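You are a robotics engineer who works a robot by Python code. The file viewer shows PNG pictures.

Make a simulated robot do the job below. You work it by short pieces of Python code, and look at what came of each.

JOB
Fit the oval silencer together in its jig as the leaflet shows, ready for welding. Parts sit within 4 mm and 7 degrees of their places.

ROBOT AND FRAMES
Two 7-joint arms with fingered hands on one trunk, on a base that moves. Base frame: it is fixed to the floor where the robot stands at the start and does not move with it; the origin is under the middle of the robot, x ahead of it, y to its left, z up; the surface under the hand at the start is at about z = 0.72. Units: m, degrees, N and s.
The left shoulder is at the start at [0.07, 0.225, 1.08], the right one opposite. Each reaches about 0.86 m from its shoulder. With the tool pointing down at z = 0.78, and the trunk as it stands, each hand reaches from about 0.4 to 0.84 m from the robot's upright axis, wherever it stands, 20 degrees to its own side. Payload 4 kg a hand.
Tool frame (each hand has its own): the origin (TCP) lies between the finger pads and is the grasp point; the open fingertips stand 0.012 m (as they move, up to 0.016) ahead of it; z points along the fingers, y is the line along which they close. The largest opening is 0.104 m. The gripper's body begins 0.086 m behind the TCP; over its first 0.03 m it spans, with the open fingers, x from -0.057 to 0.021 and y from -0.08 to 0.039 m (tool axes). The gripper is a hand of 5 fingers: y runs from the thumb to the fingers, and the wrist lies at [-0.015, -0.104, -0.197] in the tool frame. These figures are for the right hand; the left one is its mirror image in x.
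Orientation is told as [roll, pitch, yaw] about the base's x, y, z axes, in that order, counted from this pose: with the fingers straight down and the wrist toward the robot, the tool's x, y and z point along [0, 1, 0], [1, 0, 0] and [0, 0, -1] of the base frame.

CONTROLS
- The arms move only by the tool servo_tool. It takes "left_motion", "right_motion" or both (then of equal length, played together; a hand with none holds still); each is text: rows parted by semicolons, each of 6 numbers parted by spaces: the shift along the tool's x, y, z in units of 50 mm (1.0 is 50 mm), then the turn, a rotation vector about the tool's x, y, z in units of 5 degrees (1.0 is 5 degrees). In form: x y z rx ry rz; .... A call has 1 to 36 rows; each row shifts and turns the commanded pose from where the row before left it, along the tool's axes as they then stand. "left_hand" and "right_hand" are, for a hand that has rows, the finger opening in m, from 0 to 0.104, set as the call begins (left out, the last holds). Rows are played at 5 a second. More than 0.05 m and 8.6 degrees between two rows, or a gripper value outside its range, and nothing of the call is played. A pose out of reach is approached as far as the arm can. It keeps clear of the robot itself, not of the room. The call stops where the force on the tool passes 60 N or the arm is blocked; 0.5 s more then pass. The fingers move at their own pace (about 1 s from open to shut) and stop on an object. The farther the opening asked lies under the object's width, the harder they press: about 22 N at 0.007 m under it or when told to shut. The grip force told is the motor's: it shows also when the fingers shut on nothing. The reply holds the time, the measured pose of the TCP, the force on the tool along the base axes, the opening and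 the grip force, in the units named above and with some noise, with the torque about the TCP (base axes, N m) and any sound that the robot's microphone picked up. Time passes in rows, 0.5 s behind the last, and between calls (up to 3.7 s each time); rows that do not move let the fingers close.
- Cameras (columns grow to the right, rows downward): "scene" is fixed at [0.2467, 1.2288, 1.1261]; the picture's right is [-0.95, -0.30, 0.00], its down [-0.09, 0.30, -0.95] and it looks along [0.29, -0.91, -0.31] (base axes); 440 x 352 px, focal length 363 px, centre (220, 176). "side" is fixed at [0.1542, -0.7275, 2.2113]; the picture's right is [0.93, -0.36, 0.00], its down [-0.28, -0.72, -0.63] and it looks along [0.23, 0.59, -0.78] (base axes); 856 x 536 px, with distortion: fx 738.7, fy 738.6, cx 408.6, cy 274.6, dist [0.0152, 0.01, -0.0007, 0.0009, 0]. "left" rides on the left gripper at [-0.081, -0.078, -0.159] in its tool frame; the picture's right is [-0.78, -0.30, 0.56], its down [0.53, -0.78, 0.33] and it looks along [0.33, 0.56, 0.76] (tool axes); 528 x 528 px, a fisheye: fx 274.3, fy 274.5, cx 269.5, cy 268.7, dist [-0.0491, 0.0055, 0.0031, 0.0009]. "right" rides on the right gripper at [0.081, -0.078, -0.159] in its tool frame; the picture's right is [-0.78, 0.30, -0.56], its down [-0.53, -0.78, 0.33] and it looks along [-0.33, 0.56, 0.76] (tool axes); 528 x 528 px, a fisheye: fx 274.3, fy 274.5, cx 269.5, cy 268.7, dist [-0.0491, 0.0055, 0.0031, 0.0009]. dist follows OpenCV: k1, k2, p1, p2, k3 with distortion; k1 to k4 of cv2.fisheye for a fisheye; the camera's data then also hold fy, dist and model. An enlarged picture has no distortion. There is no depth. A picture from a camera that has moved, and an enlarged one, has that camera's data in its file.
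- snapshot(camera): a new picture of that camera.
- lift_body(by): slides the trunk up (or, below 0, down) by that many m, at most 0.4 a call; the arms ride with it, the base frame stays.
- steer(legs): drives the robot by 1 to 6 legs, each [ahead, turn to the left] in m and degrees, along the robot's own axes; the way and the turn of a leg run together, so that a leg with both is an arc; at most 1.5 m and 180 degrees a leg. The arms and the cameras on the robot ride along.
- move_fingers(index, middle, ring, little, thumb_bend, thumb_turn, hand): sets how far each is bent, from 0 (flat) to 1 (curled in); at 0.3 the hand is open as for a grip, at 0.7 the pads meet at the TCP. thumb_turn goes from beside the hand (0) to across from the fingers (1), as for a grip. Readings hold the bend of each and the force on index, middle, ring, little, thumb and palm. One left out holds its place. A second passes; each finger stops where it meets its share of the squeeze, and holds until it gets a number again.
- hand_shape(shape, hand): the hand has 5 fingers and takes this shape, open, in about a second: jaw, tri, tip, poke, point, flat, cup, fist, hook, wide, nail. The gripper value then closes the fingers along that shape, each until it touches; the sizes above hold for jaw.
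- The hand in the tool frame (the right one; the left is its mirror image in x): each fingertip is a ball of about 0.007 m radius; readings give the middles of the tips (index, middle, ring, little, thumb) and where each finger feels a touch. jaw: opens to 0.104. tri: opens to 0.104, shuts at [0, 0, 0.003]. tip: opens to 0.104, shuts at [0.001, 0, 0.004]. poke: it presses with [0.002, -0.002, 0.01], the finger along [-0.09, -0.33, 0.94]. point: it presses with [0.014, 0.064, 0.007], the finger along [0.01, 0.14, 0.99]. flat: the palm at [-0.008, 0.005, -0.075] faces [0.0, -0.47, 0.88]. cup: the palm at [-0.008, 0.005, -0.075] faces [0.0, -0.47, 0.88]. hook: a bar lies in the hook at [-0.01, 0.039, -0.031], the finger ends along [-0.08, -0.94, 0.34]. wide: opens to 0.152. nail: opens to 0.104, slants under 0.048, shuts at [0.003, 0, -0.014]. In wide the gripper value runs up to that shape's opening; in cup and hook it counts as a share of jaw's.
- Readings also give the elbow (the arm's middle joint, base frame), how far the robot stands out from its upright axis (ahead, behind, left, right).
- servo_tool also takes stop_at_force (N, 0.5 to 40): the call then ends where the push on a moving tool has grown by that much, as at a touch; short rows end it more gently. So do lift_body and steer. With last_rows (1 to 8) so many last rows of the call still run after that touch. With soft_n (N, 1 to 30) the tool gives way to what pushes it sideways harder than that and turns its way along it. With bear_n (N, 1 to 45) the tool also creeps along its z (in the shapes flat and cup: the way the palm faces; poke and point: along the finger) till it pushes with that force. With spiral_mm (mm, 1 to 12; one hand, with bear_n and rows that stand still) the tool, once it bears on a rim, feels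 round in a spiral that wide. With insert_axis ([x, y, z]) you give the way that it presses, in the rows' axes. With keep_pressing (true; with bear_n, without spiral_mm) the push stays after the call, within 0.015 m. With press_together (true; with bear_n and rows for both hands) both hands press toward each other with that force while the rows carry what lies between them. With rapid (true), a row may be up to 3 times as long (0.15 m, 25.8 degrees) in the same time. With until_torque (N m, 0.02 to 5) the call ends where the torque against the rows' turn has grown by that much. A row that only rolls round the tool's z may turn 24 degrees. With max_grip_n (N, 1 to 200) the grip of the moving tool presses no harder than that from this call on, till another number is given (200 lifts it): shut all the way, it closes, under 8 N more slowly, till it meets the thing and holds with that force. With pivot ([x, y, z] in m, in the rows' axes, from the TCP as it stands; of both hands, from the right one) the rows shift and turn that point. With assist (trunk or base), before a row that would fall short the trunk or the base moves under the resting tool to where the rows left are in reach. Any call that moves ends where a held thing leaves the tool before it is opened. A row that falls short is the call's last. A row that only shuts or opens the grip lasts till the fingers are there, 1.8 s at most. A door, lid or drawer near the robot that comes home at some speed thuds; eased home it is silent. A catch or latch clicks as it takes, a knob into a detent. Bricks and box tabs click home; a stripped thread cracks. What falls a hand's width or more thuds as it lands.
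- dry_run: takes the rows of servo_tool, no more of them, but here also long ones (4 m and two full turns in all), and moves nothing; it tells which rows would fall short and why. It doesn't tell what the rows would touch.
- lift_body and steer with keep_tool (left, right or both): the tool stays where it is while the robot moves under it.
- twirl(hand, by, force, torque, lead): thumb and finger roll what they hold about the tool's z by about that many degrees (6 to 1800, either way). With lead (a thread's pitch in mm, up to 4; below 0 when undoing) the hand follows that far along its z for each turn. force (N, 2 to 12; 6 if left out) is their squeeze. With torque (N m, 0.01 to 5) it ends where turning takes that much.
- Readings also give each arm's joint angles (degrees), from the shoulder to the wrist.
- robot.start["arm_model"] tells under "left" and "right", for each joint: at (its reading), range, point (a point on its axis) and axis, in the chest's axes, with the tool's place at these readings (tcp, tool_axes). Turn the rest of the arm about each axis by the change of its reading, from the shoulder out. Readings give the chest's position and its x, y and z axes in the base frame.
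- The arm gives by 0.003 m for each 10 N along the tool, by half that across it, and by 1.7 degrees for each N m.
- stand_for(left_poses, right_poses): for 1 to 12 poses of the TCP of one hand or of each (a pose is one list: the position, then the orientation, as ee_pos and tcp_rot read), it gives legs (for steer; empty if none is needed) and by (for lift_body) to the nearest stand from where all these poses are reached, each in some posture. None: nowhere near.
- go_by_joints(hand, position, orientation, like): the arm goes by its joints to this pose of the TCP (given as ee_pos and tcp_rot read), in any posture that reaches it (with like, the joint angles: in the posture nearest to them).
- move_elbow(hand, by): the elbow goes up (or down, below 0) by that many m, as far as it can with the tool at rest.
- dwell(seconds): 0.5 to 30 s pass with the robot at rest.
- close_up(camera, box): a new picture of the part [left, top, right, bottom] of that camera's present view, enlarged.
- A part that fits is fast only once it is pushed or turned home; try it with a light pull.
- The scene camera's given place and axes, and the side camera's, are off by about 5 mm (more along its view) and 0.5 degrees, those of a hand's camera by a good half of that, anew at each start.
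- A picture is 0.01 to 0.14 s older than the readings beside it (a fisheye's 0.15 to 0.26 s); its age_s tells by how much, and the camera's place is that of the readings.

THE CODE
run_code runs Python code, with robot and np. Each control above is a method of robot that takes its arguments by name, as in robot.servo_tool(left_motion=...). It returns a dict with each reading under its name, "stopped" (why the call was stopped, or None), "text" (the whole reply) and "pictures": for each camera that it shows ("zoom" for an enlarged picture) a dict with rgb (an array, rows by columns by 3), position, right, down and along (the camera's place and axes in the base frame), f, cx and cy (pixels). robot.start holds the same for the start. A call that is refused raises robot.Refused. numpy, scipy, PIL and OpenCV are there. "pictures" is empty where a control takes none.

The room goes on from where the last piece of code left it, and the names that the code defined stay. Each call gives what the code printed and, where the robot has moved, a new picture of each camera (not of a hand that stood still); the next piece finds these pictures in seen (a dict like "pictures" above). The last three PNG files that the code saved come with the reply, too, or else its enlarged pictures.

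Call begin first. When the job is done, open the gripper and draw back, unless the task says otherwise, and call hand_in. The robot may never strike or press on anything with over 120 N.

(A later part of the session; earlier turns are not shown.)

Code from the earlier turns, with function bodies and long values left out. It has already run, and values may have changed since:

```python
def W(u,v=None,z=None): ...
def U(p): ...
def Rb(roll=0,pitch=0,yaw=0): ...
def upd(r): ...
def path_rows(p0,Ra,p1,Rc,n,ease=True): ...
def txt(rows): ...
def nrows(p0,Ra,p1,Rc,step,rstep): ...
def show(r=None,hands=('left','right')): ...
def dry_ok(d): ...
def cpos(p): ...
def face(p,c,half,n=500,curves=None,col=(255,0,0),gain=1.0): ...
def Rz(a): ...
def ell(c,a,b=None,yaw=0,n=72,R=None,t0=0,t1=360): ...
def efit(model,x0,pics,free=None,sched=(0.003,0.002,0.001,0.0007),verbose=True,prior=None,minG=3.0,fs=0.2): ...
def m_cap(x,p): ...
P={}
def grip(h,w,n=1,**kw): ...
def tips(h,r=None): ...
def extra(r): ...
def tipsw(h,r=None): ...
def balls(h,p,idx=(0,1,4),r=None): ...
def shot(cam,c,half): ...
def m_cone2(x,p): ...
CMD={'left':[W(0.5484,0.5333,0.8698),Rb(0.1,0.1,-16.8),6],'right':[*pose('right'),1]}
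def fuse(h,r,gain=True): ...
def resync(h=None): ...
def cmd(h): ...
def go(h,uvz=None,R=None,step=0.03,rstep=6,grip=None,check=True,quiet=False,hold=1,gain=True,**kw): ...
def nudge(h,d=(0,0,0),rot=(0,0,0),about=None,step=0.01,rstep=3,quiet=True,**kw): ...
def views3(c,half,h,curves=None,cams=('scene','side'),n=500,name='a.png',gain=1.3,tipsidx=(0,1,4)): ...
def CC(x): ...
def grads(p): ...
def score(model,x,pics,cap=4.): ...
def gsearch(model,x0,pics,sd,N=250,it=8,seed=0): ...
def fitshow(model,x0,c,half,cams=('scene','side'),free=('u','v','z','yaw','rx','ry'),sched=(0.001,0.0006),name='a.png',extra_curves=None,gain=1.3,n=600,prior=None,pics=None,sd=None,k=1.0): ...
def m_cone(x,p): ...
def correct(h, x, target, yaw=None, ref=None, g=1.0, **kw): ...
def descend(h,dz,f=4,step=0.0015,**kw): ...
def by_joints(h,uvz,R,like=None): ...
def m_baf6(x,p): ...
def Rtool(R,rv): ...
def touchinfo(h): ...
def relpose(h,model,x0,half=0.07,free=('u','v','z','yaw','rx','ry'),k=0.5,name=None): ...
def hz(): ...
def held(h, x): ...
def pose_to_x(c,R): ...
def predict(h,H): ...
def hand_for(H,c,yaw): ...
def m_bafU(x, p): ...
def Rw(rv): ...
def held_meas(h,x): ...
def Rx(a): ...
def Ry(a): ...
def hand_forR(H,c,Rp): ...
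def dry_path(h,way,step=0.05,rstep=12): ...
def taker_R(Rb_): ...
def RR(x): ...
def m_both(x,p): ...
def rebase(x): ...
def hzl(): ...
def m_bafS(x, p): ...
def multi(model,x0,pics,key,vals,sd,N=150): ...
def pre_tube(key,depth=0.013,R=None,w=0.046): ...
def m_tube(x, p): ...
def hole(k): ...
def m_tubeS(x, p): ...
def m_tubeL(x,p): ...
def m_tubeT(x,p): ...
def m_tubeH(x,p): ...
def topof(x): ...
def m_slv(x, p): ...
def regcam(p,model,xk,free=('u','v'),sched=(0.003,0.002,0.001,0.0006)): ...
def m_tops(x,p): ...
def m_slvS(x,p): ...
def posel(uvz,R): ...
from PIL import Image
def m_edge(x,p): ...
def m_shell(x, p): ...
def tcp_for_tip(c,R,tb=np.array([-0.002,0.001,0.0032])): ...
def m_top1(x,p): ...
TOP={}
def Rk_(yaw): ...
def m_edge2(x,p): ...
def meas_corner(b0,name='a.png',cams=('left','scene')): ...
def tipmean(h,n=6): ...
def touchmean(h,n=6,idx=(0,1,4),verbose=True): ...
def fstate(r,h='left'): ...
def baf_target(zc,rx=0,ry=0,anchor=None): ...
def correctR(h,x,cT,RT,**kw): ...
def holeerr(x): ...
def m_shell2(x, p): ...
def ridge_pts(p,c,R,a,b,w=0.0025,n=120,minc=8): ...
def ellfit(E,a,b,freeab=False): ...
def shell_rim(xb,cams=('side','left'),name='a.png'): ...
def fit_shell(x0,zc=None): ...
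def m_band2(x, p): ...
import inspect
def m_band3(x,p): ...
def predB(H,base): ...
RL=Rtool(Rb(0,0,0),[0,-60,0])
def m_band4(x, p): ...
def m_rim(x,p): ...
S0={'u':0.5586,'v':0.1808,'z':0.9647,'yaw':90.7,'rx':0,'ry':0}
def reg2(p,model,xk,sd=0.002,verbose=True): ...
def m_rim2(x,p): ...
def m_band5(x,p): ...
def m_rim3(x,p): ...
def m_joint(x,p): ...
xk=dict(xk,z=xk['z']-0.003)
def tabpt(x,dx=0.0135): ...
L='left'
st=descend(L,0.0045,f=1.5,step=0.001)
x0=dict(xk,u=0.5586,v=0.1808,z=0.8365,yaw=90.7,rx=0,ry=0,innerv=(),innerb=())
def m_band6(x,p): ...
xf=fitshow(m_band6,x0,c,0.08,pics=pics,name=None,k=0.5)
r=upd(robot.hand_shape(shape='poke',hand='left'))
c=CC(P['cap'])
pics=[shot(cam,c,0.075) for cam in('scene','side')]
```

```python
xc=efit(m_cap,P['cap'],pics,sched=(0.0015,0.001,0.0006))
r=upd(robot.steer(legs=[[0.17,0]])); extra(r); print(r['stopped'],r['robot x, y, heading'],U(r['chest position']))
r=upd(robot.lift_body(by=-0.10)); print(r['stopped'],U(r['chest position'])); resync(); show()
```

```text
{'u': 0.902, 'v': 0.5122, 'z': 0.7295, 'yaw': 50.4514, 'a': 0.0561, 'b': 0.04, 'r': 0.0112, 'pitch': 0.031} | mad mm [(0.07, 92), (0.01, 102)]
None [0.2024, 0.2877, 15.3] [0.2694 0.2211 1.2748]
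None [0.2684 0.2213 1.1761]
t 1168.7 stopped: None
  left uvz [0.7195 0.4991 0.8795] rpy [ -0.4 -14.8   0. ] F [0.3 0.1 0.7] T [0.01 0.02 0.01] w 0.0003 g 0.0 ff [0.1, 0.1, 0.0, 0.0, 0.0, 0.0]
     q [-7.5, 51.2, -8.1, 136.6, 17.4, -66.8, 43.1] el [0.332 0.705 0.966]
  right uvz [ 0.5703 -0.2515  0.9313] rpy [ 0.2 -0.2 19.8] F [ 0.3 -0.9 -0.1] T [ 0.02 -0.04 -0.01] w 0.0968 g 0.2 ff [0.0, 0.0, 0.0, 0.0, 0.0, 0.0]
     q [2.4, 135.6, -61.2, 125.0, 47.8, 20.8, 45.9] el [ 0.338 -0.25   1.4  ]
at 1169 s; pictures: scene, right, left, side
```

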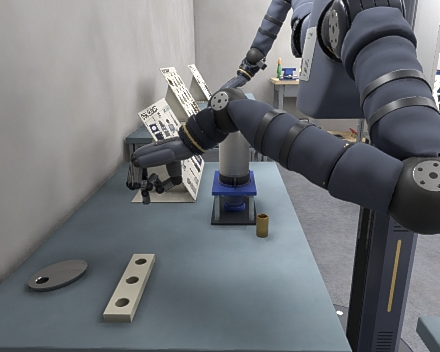

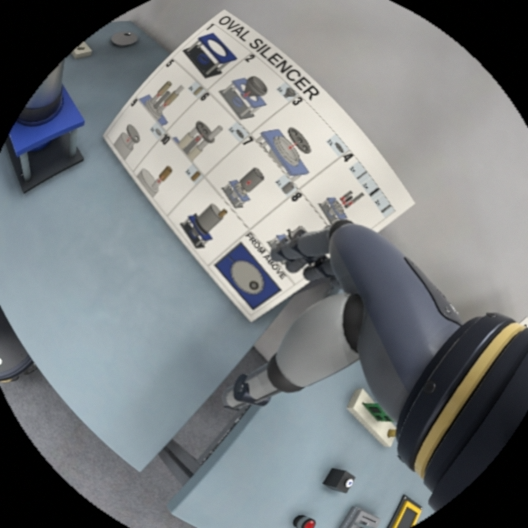

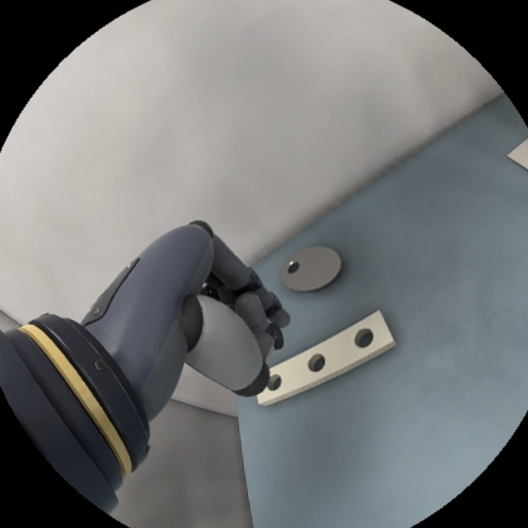

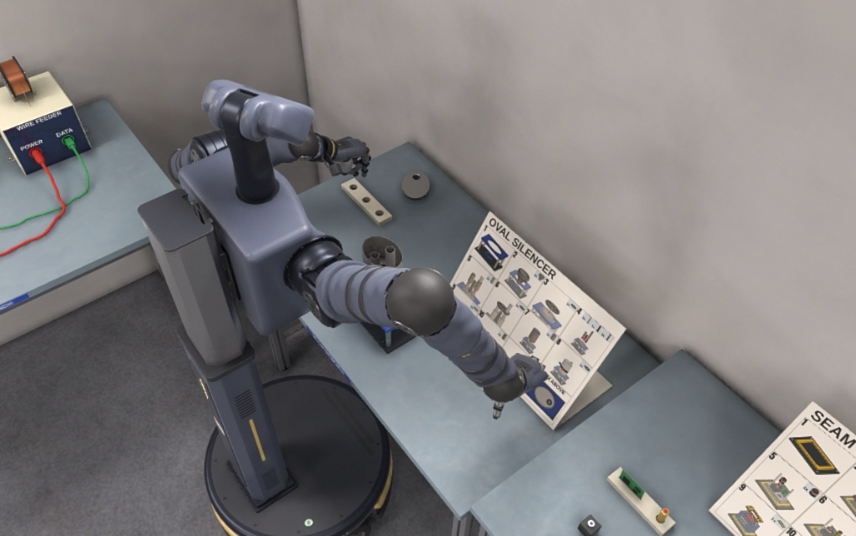

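```python
Rp=Rb(0,-15,-15)
H0=CC(xc)+Rz(xc['yaw'])@np.array([0.0315,0,0]); print(H0, tips(L)[0])
tb=tips(L)[0].copy()
r=go(L,tcp_for_tip((H0[0],H0[1],0.775),Rp,tb),Rp,step=0.025,quiet=True,hold=0)
r=go(L,tcp_for_tip((H0[0],H0[1],0.742),Rp,tb),Rp,step=0.006,hold=2,stop_at_force=3)
print(tipsw(L))
c=np.array([H0[0],H0[1],0.737])
pics=[shot(cam,c,0.05) for cam in('scene','side','left')]
for p,nm in zip(pics,'abc'):
    Image.fromarray(face(p,c,0.04,600,m_cap(xc,p)+balls(L,p,(0,)),gain=1.6)).save(nm+'.png')
```

```text
[0.922  0.5365 0.7295] [-0.0022  0.0009  0.0033]
t 1175.2 stopped: None
  left uvz [0.9208 0.5397 0.7433] rpy [  0.1 -14.9 -15.3] F [-0.   0.4 -0.2] T [-0.01  0.   -0.04] w 0.0003 g 0.1 ff [0.0, 0.1, 0.0, 0.1, 0.1, 0.0]
     q [28.0, 40.0, -33.2, 73.8, 50.3, -31.9, -3.9] el [0.477 0.648 0.955]
[[0.9219 0.5372 0.7403]
 [0.9075 0.5521 0.7876]
 [0.9065 0.5698 0.7945]
 [0.9066 0.5816 0.8005]
 [0.9069 0.5375 0.7818]]
at 1175 s; pictures: scene, left, side, a.png, b.png, c.png
```

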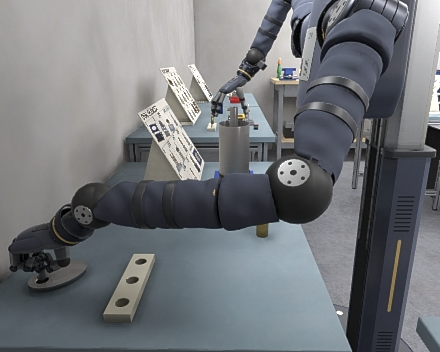

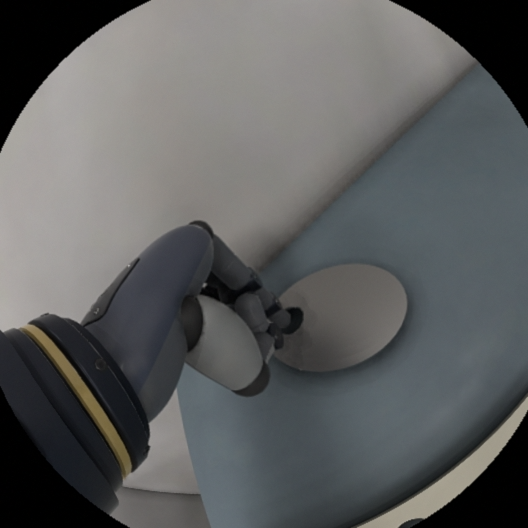

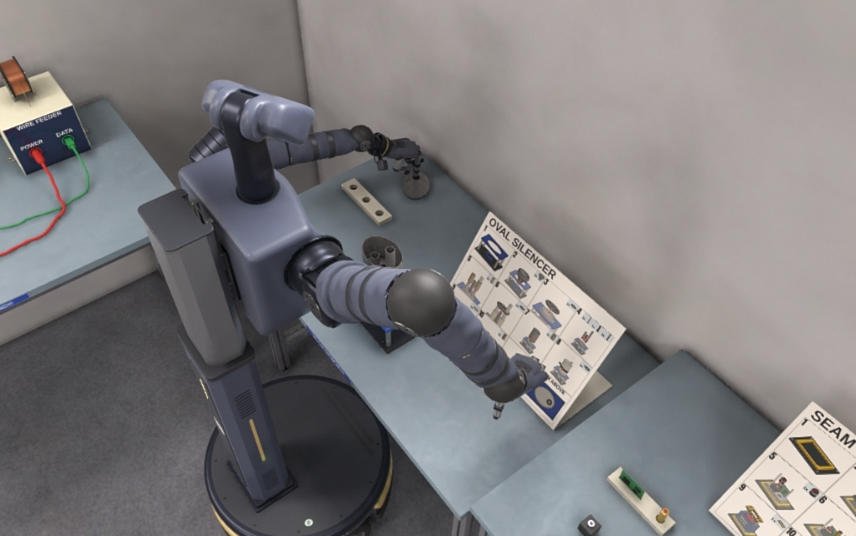

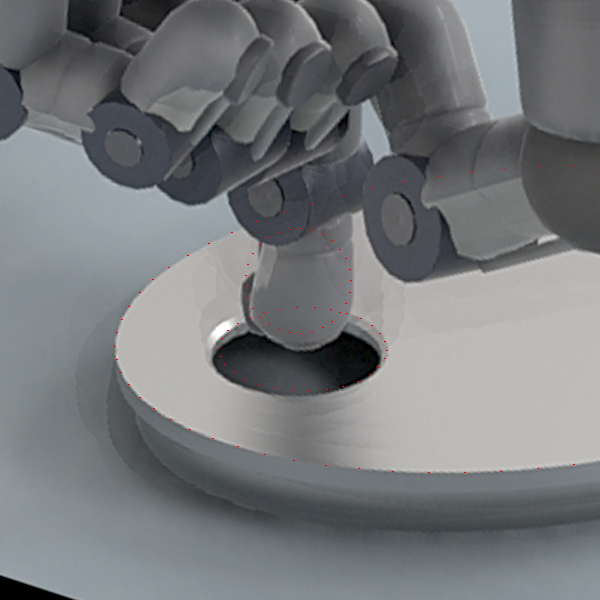

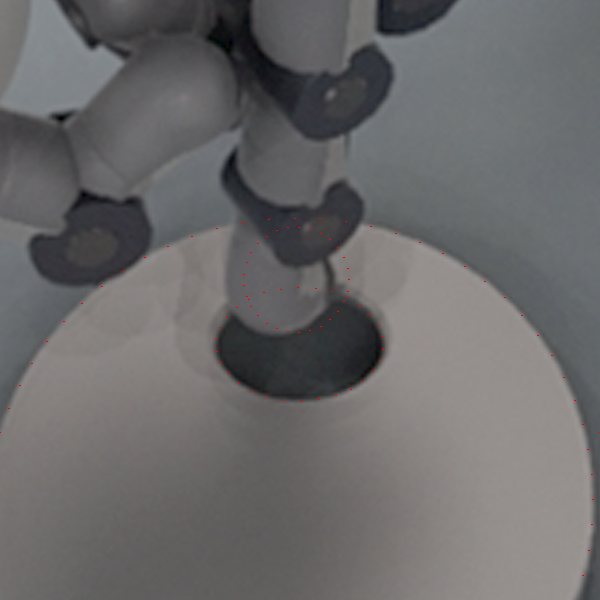

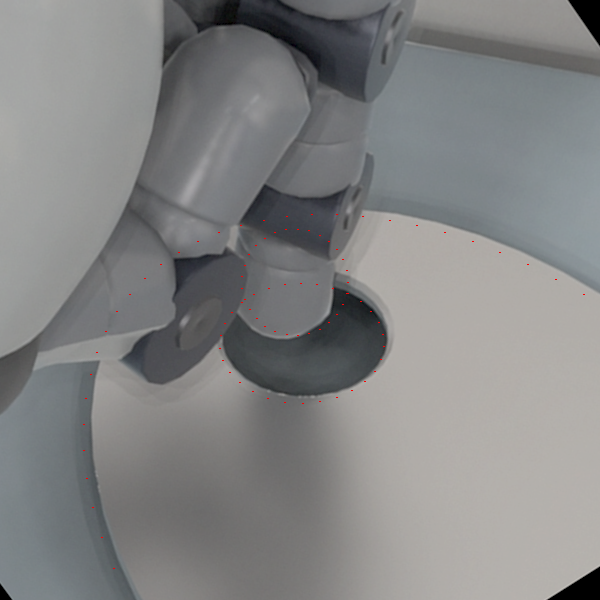

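```python
r=nudge(L,(0.0015,-0.0025,0),hold=1)
st=descend(L,0.018,f=2,step=0.0012); touchinfo(L); print(tipsw(L)[0])
```

```text
>> stopped in row 15 (left hand): the force on the tool changed by as much as was asked; the commanded pose now lies on the row's line, as far along as the tool got
stopped: stopped in row 15 (left hand): the force on the tool changed by as much as was asked; the commanded pose now lies on the row's line, as far along as the tool got
t 1182.1 stopped: None
  left uvz [0.9224 0.5382 0.7295] rpy [  0.1 -14.9 -15.3] F [-0.5 -0.   1.2] T [0.03 0.02 0.05] w 0.0003 g 0.0 ff [0.7, 0.0, 0.0, 0.0, 0.0, 0.0]
     q [28.3, 38.5, -33.9, 71.1, 50.9, -30.1, -5.5] el [0.48  0.643 0.953]
     idx c [-2.4 -0.1  3. ] touch-c [-2.6  4.5  8.2] F 0.7
     mid c [  8.5  -4.2 -46.9] touch-c None F 0.0
     thb c [ -5.8  -2.5 -40.5] touch-c None F 0.0
[0.9224 0.5357 0.7266]
at 1182 s; pictures: scene, left, side
```

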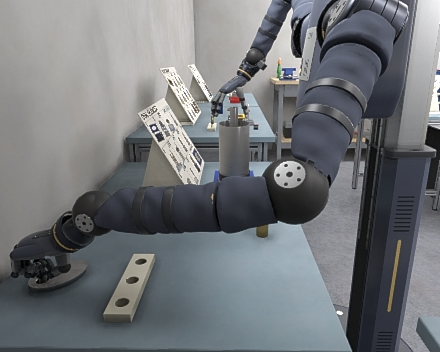

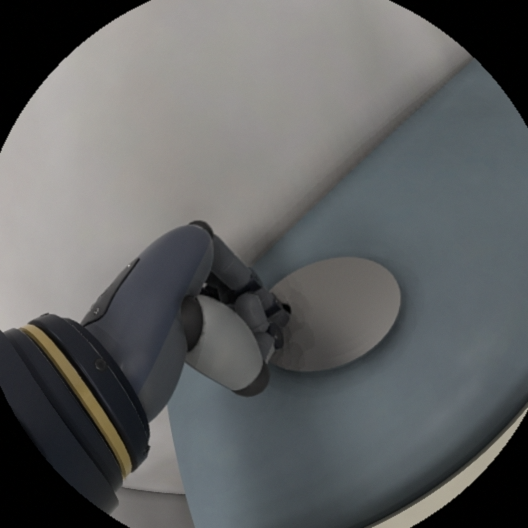

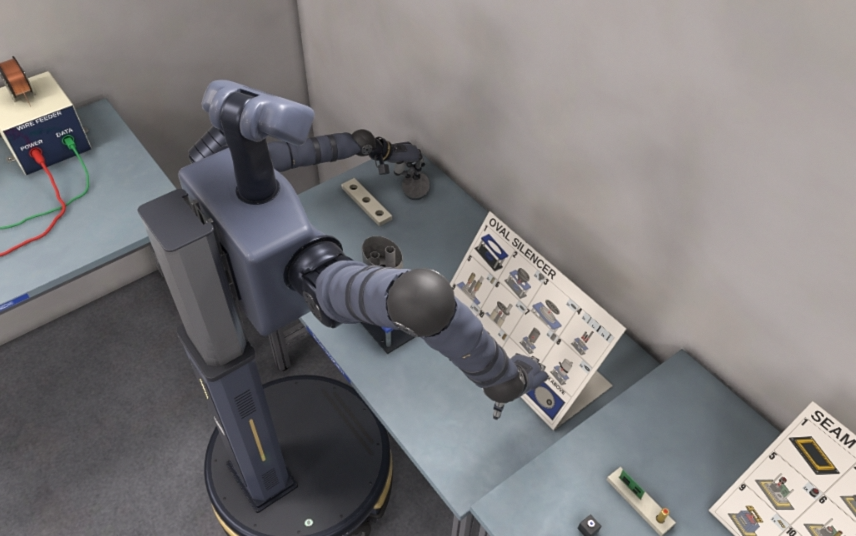

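```python
def simdrag(path,yaw,Ltr):
    p=np.array(path[0],float); q=p-Ltr*np.array([np.cos(np.radians(yaw)),np.sin(np.radians(yaw))]); out=[]; mind=1; maxu=0
    for a,b in zip(path[:-1],path[1:]):
        for s in np.linspace(0,1,40)[1:]:
            p=np.array(a)*(1-s)+np.array(b)*s; d=(p-q)/np.linalg.norm(p-q); q=p-Ltr*d
            c=p-0.036*d; y=np.degrees(np.arctan2(d[1],d[0])); E=ell([c[0],c[1],0],0.056,0.04,y)[:,:2]
            dd=np.hypot(np.maximum(np.maximum(0.726-E[:,0],E[:,0]-0.77),0),np.maximum(np.maximum(0.446-E[:,1],E[:,1]-0.635),0)); mind=min(mind,dd.min()); maxu=max(maxu,E[:,0].max())
        out.append((np.round(c,3).tolist(),round(y)))
    return out,round(mind,3),round(maxu,3)
path=[(0.9224,0.5357),(0.943,0.505),(0.948,0.46),(0.93,0.41),(0.89,0.365),(0.80,0.335),(0.70,0.35)]
for Lt in(0.07,0.1): print(simdrag(path,50.5,Lt))
def dragway(way,zb,step=0.006,f=5):
    # way: list of (u,v,yaw) for the ball
    p0,Ra=CMD[L][:2]; rows=[]
    for u_,v_,y_ in way:
        R=Rb(0,-15,y_); p1=W(tcp_for_tip((u_,v_,zb),R,tb)); rows+=path_rows(p0,Ra,p1,R,nrows(p0,Ra,p1,R,step,2),ease=False); p0,Ra=p1,R
    for i in range(0,len(rows),36):
        d=robot.dry_run(left_motion=txt(rows[i:i+36]))
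        assert dry_ok(d),d['text']
        r=upd(robot.servo_tool(left_motion=txt(rows[i:i+36]),stop_at_force=f)); extra(r)
        if r['stopped']: break
    CMD[L][0]=p0.copy(); CMD[L][1]=Ra.copy(); fuse(L,r,True); show(r,(L,)); print('  ball',tipsw(L)[0]); return r
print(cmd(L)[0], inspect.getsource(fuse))
r=nudge(L,(0,0,0.0012),hold=1); zb=cmd(L)[0][2]+(cmd(L)[1]@tb)[2]; print(zb)
r=dragway([(0.943,0.505,-15),(0.948,0.46,-15),(0.93,0.41,-20)],zb)
c=np.array([0.915,0.445,0.73])
pics=[shot(cam,c,0.09) for cam in('scene','side')]
for p,nm in zip(pics,'abc'):
    Image.fromarray(face(p,c,0.085,600,balls(L,p,(0,)),gain=1.6)).save(nm+'.png')
```

```text
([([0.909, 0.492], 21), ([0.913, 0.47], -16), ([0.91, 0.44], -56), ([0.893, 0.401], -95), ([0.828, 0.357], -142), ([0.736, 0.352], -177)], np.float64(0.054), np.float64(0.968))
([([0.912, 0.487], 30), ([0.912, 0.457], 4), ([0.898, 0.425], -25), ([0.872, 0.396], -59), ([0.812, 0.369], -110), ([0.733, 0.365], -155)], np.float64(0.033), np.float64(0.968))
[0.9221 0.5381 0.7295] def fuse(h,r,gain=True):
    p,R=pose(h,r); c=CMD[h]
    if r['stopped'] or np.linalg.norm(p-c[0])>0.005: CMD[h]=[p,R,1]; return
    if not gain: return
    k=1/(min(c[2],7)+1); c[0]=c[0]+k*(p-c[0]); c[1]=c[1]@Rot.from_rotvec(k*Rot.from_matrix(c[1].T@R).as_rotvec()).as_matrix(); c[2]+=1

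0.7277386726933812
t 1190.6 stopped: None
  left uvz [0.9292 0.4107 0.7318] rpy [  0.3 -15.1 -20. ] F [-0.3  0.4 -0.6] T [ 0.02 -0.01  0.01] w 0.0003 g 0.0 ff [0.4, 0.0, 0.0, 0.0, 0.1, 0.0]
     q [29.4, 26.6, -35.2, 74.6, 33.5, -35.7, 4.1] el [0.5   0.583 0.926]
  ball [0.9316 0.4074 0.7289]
at 1191 s; pictures: scene, left, side, a.png, b.png
```

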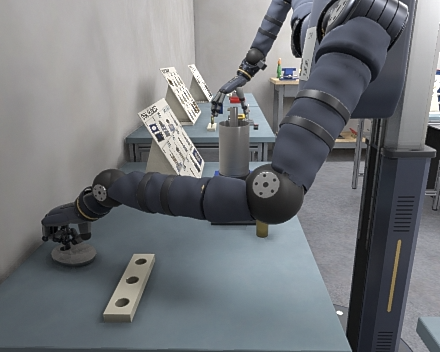

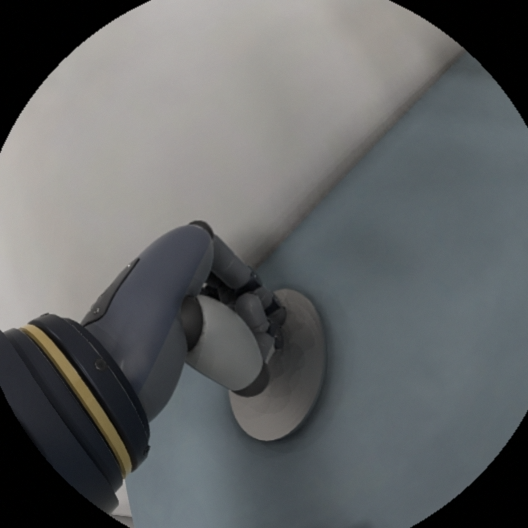

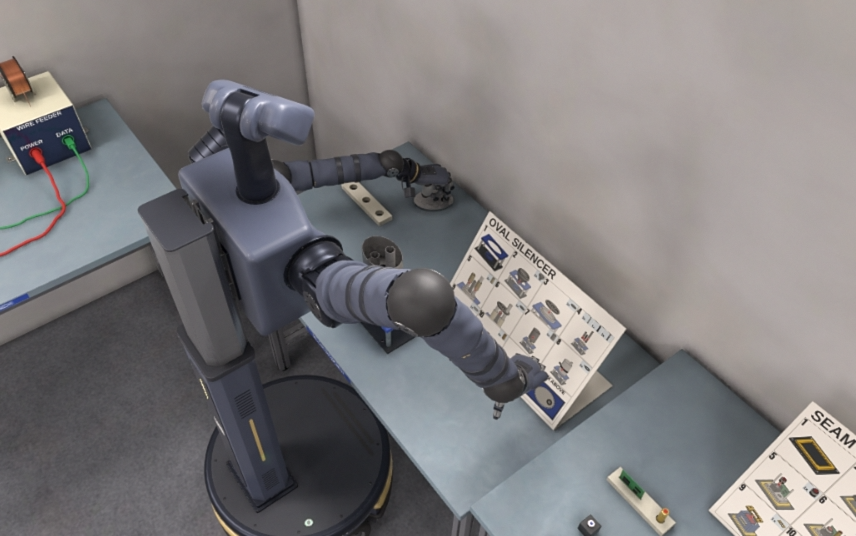

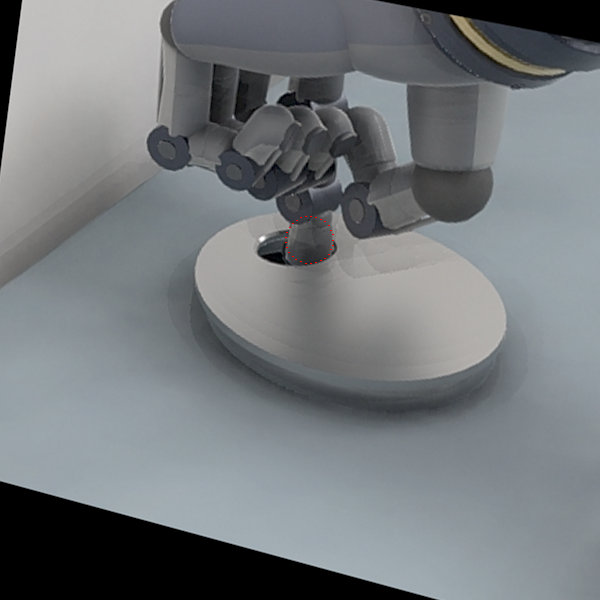

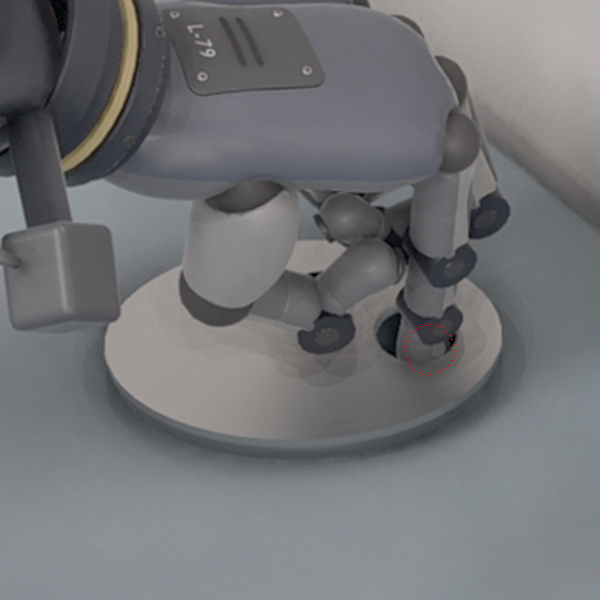

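```python
r=dragway([(0.89,0.36,-28),(0.80,0.33,-40)],zb)
r=dragway([(0.72,0.335,-50)],zb)
c=np.array([0.75,0.35,0.73])
pics=[shot(cam,c,0.1) for cam in('scene','side','left')]
for p,nm in zip(pics,'abc'):
    Image.fromarray(face(p,c,0.095,600,balls(L,p,(0,)),gain=1.6)).save(nm+'.png')
```

```text
t 1199.4 stopped: None
  left uvz [0.7994 0.332  0.7316] rpy [  0.2 -15.1 -39.8] F [ 0.2  0.4 -0.4] T [-0.   -0.01 -0.02] w 0.0003 g 0.1 ff [0.6, 0.0, 0.0, 0.1, 0.0, 0.0]
     q [18.9, 34.8, -42.3, 97.4, 39.5, -36.6, -2.0] el [0.443 0.621 0.915]
  ball [0.8005 0.3281 0.7287]
t 1203.2 stopped: None
  left uvz [0.7215 0.3363 0.7302] rpy [  0.  -15.2 -49.6] F [ 0.3  0.  -0.2] T [ 0.01  0.01 -0.03] w 0.0003 g 0.0 ff [0.1, 0.0, 0.0, 0.0, 0.0, 0.1]
     q [13.4, 45.3, -46.4, 107.8, 47.5, -31.4, -8.7] el [0.407 0.671 0.942]
  ball [0.7212 0.3332 0.7272]
at 1203 s; pictures: scene, left, side, a.png, b.png, c.png
```

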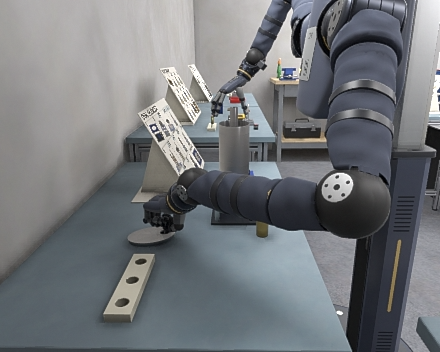

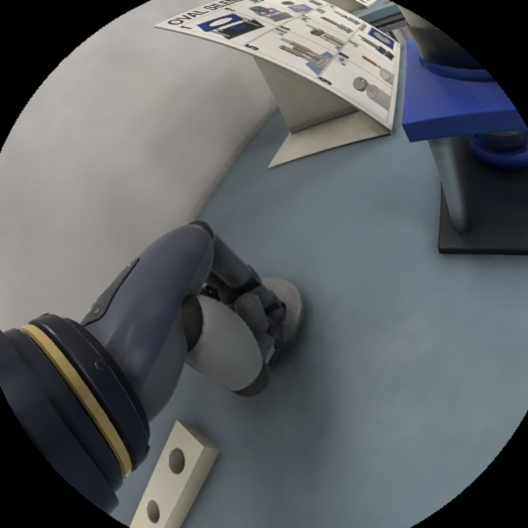

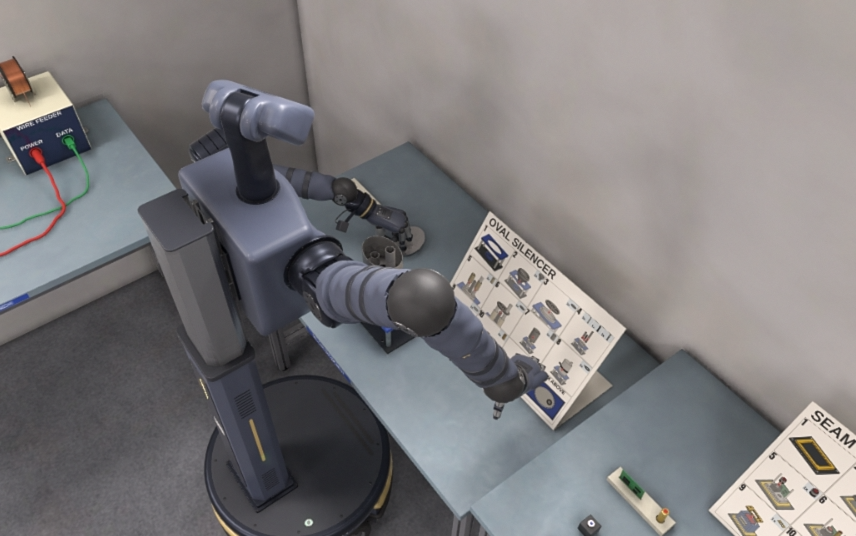

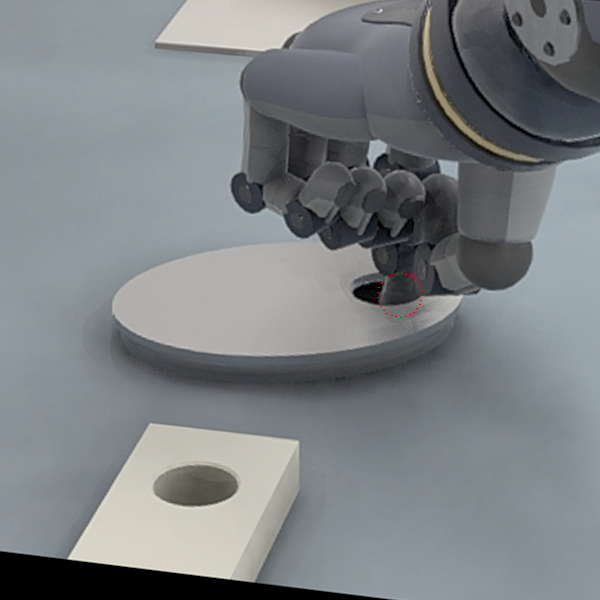

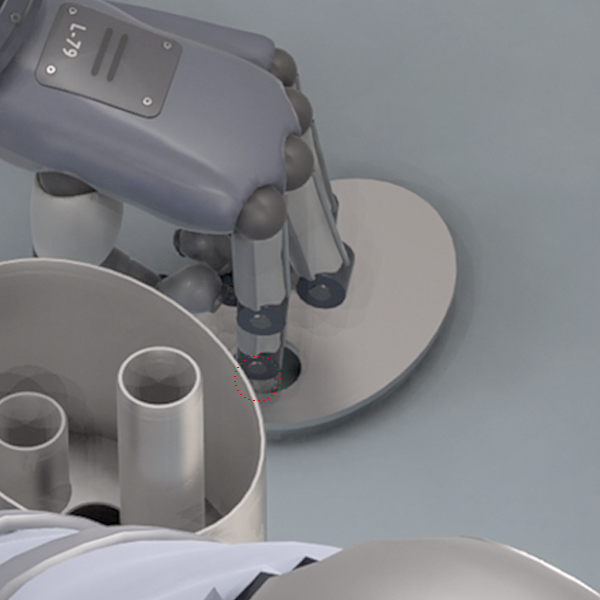

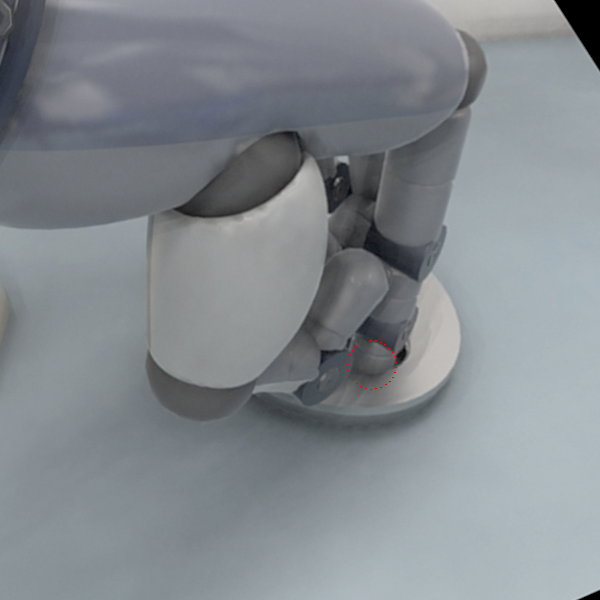

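```python
r=dragway([(0.675,0.365,-58),(0.64,0.368,-60)],zb)
r=nudge(L,(0.004,0,0),hold=1)
r=nudge(L,(0,0,0.02),step=0.003,stop_at_force=2); print(r['stopped'])
r=go(L,(0.70,0.45,0.93),Rb(0,-10,-60),step=0.025)
c=np.array([0.676,0.365,0.73])
pics=[shot(cam,c,0.08) for cam in('scene','side','left')]
for p,nm in zip(pics,'abc'):
    Image.fromarray(face(p,c,0.075,600,None,gain=1.6)).save(nm+'.png')
```

```text
t 1209.3 stopped: None
  left uvz [0.6426 0.3695 0.7297] rpy [ -0.1 -15.1 -59.6] F [ 1.1 -0.4  0.6] T [0.01 0.01 0.01] w 0.0003 g 0.1 ff [0.6, 0.0, 0.1, 0.0, 0.1, 0.0]
     q [11.1, 60.3, -54.1, 115.4, 63.6, -21.1, -24.1] el [0.384 0.725 1.004]
  ball [0.6388 0.3695 0.7271]
None
t 1213.9 stopped: None
  left uvz [0.7003 0.4502 0.9295] rpy [ -0.1 -10.2 -60.1] F [ 0.6  0.3 -0.8] T [ 0.    0.   -0.02] w 0.0003 g 0.1 ff [0.0, 0.1, 0.0, 0.0, 0.0, 0.0]
     q [31.5, 77.2, -39.6, 123.2, 96.5, -45.9, -27.3] el [0.395 0.764 1.112]
at 1214 s; pictures: scene, left, side, a.png, b.png, c.png
```

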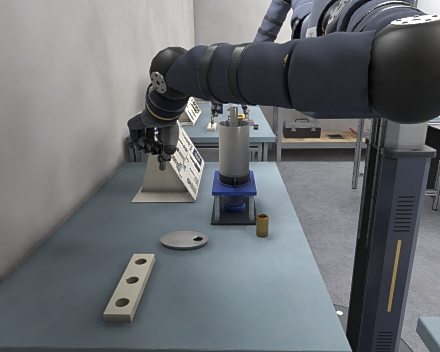

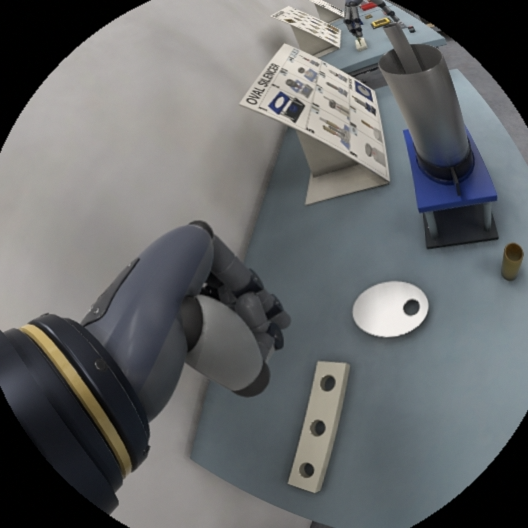

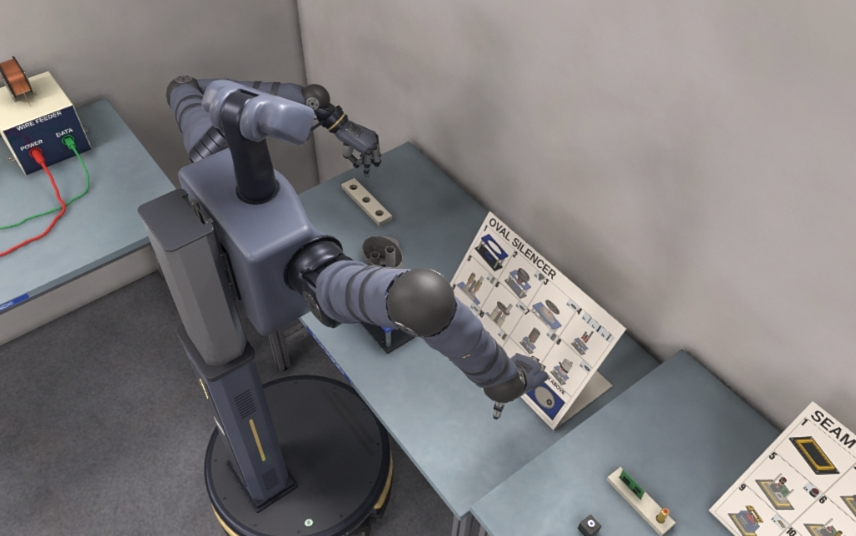

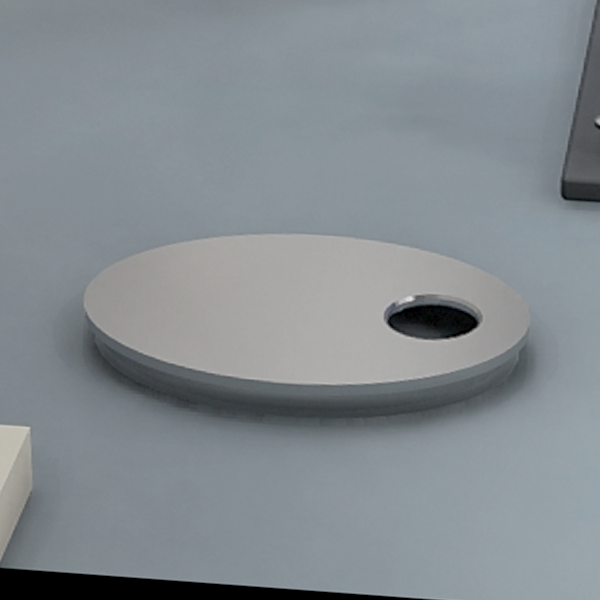

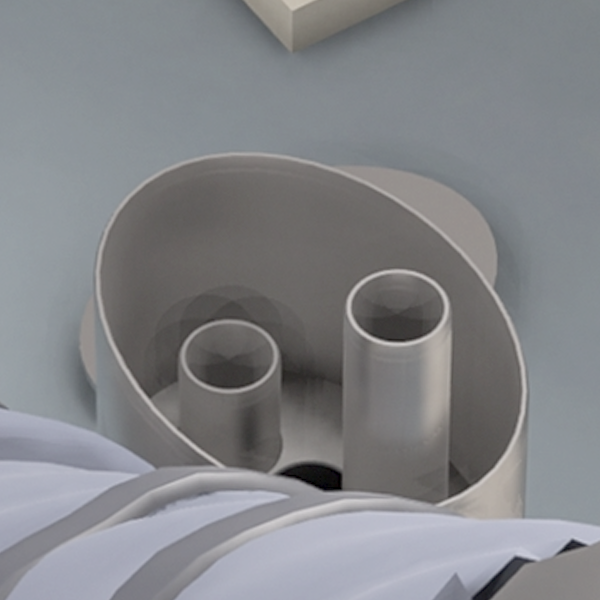

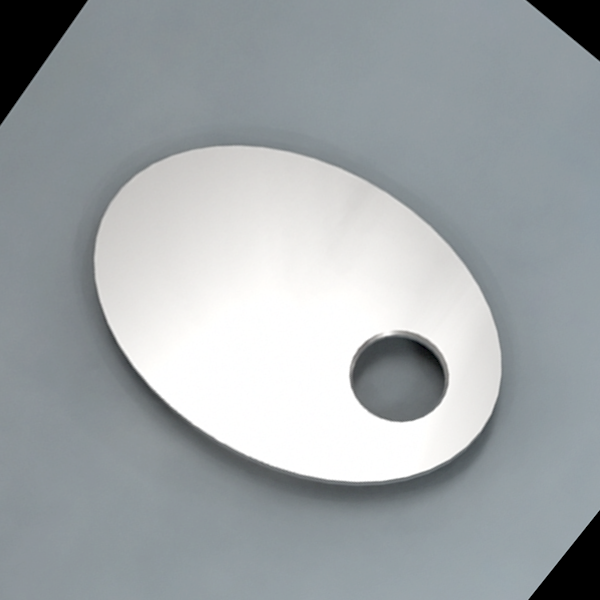

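```python
r=upd(robot.lift_body(by=0.10)); r=upd(robot.steer(legs=[[-0.17,0]])); print(r['stopped'],r['robot x, y, heading'],U(r['chest position'])); resync()
r=upd(robot.hand_shape(shape='tri',hand='left')); show()
def m_cap2(x,p):  # origin: centre of the top face; x axis toward the hole
    c=CC(x);R=RR(x);ax=R[:,2]; d=(cpos(p)-c)@R; a=x['a'];b=x['b']
    q=np.array([d[0]/a,d[1]/b]); nq=np.linalg.norm(q); th=np.degrees(np.arctan2(q[1],q[0])); dl=np.degrees(np.arccos(min(1,1/nq)))
    out=[ell(c,a,b,R=R,n=72)]
    if x.get('hole',1): out+=[ell(c+R@[x['pitch'],0,0],x['r'],R=R,n=30)]
    if p.get('vi') in x.get('low',('scene',)):
        out+=[ell(c-x['tf']*ax,a,b,R=R,n=30,t0=th-dl+10,t1=th+dl-10),ell(c-x['D']*ax,a-x['o'],b-x['o'],R=R,n=30,t0=th-dl+10,t1=th+dl-10)]
    return out
x0=dict(xc,u=0.675,v=0.363,yaw=177,rx=0,ry=0,tf=0.003,D=0.011,o=0.003,r=0.012,pitch=0.032)
pc=[pics[0],pics[2]]
x=gsearch(m_cap2,x0,[pics[0]],{'u':0.003,'v':0.003,'yaw':3})
xc2=efit(m_cap2,x,[pics[0]],free=['u','v','yaw','r','pitch','tf','D','o','a','b'],sched=(0.001,0.0006),minG=1.5)
x=gsearch(m_cap2,xc2,[pics[2]],{'u':0.003,'v':0.003,'yaw':2})
xc3=efit(m_cap2,x,[pics[2]],free=['u','v','yaw','r','pitch','a','b'],sched=(0.001,0.0006))
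Image.fromarray(face(pics[0],c,0.065,800,m_cap2(xc2,pics[0]),gain=1.6)).save('a.png')
Image.fromarray(face(pics[2],c,0.065,700,m_cap2(xc3,pics[2]),gain=1.0)).save('b.png')
```

```text
None [0.0356, 0.2412, 15.4] [0.0976 0.2213 1.2767]
t 1220.7 stopped: None
  left uvz [0.5311 0.4504 1.0298] rpy [  0.1 -10.3 -60. ] F [-0.1  1.  -0.3] T [ 0.02 -0.01  0.  ] w 0.0953 g 0.1 ff [0.0, 0.0, 0.1, 0.1, 0.1, 0.1]
     q [31.6, 77.2, -39.8, 123.2, 96.4, -45.8, -27.2] el [0.227 0.762 1.213]
  right uvz [ 0.4009 -0.2507  1.0302] rpy [ 0.2 -0.1 19.8] F [-1.2  0.4  1.2] T [-0.01  0.01  0.03] w 0.0968 g 0.0 ff [0.0, 0.0, 0.1, 0.0, 0.0, 0.1]
     q [2.4, 135.5, -61.3, 125.0, 47.7, 20.7, 45.9] el [ 0.17  -0.247  1.496]
{'u': 0.6744, 'v': 0.3669, 'yaw': 178.6992, 'r': 0.012, 'pitch': 0.032, 'tf': 0.0031, 'D': 0.0112, 'o': 0.0033, 'a': 0.056, 'b': 0.04} | mad mm [(0.01, 148)]
{'u': 0.6767, 'v': 0.3667, 'yaw': 178.2581, 'r': 0.0121, 'pitch': 0.032, 'a': 0.056, 'b': 0.0401} | mad mm [(0.03, 101)]
at 1221 s; pictures: scene, right, left, side, a.png, b.png
```

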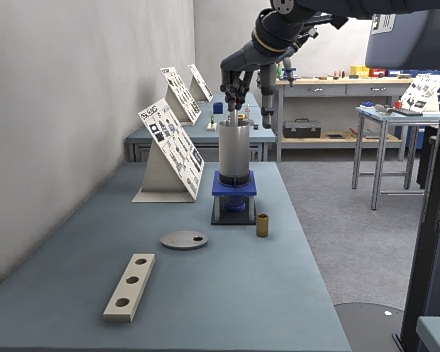

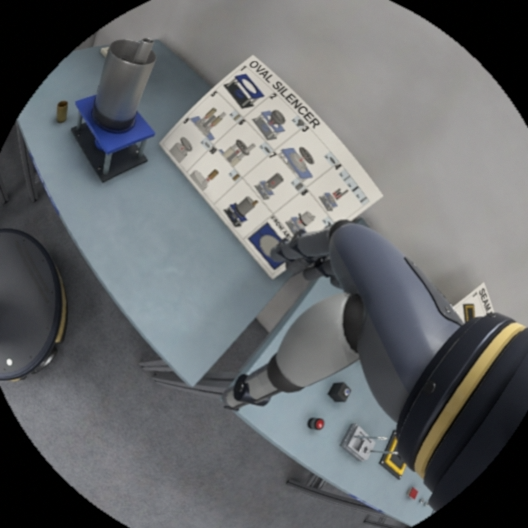

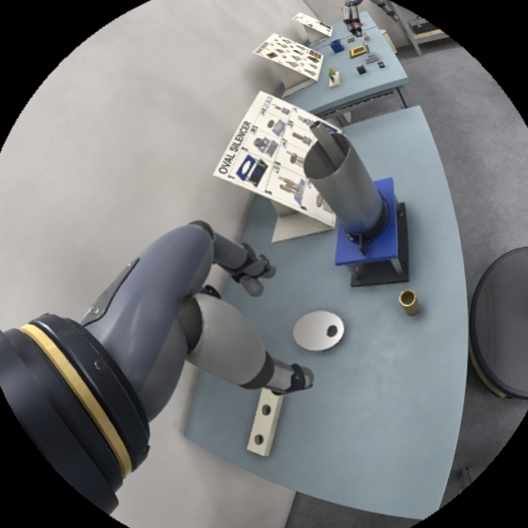

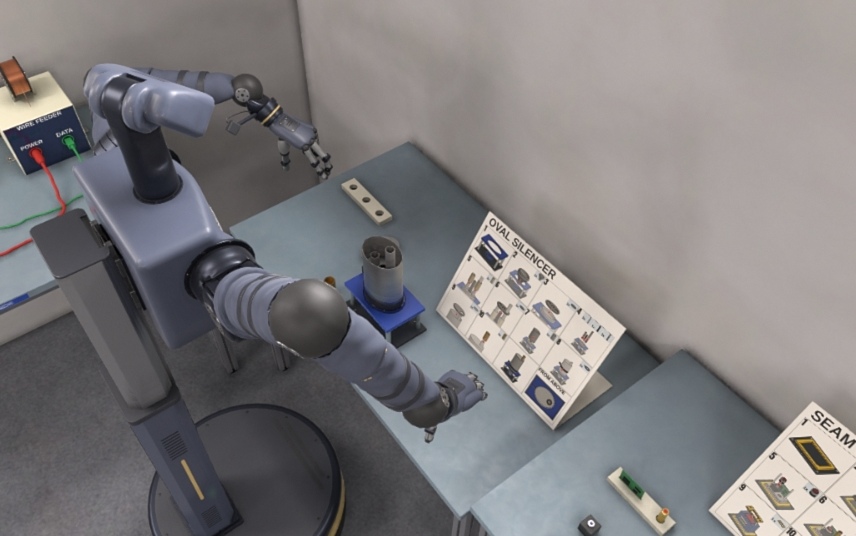

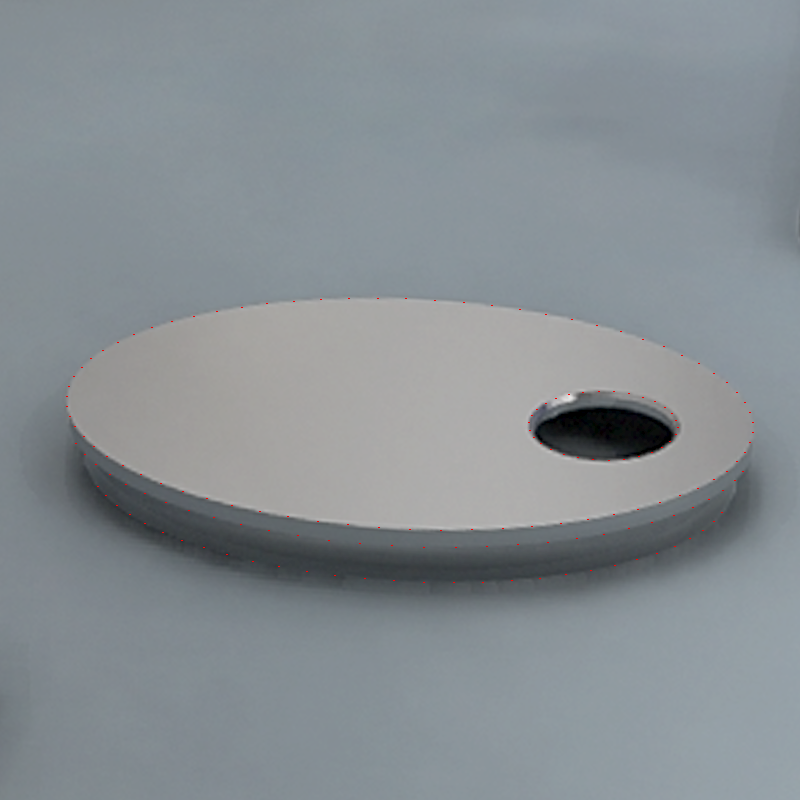

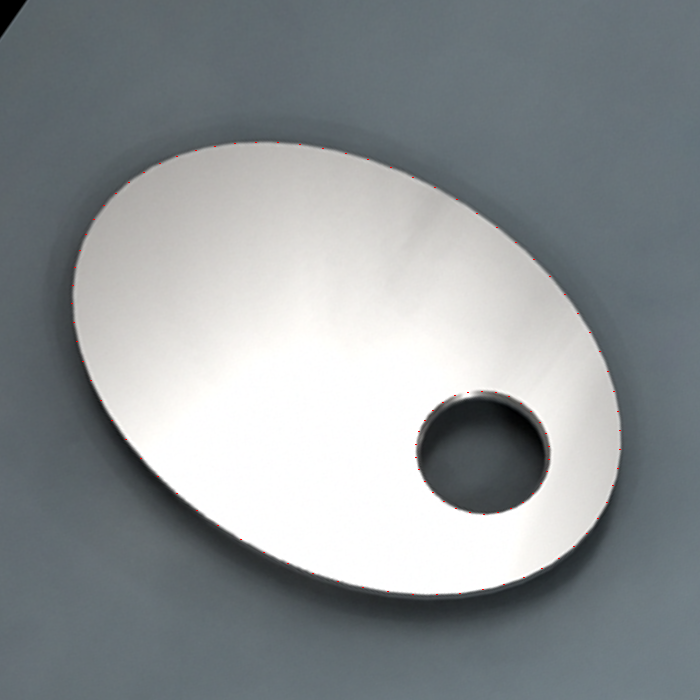

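```python
r=go('right',(0.53,-0.2,0.99),Rb(0,0,0),step=0.03)
Rg=Rtool(Rb(0,0,-91.5),[-0.5,0,0])
print(dry_path(L,[((0.6745,0.3668,0.85),Rg),((0.6745,0.3668,0.731),Rg),((0.6745,0.3668,0.80),Rg),((0.63,0.37,1.025),Rb(0,0,-20)),((0.5586,0.181,1.025),Rb(0,0,0)),((0.5586,0.181,0.968),Rb(0,0,0))]))
r=go(L,(0.6745,0.3668,0.80),Rg,step=0.025,grip=0.094)
print(tips(L)*1000)
c=np.array([0.5586,0.175,0.975])
pics=[shot(cam,c,0.08) for cam in('scene','side')]
S1=fitshow(m_rim3,dict(S0,a=0.0553,b=0.0394,near=1,s0=0.004),c,0.07,pics=pics,free=('u','v','z'),name=None,k=0.3)
T1=fitshow(m_top1,dict(TOP['long'],len=0.03),c,0.07,pics=pics,free=('u','v','z'),name=None,k=0.3)
for p,nm in zip(pics,'abc'):
    Image.fromarray(face(p,c,0.07,700,m_rim3(S1,p)+m_top1(T1,p),gain=1.3)).save(nm+'.png')
```

```text
t 1224.3 stopped: None
  right uvz [ 0.5321 -0.2005  0.9897] rpy [-0.   0.2  0. ] F [-0.5 -0.6  0.6] T [-0.01 -0.02  0.  ] w 0.0968 g 0.1 ff [0.0, 0.0, 0.1, 0.1, 0.0, 0.0]
     q [3.3, 102.4, -29.9, 121.8, 54.0, -32.2, 52.3] el [ 0.18  -0.33   1.339]
(23, 'every row is in reach')
t 1227.3 stopped: None
  left uvz [0.6766 0.3682 0.8008] rpy [ -0.2  -0.7 -91.3] F [-0.5  1.4  0. ] T [-0.03 -0.03  0.  ] w 0.0965 g 0.1 ff [0.1, 0.0, 0.1, 0.0, 0.1, 0.0]
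     q [48.0, 23.5, -55.0, 50.9, 90.2, -68.5, -83.2] el [0.407 0.56  1.079]
[[ -7.5  51.7   5.6]
 [  8.9  54.    3.8]
 [ 25.3  -7.9 -55. ]
 [ 36.7  -7.8 -61.7]
 [  0.  -54.2   3.5]]
{'u': 0.5578, 'v': 0.1813, 'z': 0.9654} | mad mm [(0.06, 13), (0.25, 80)]
{'u': 0.5463, 'v': 0.1313, 'z': 1.0268} | mad mm [(0.17, 6), (0.17, 88)]
at 1227 s; pictures: scene, right, left, side, a.png, b.png
```

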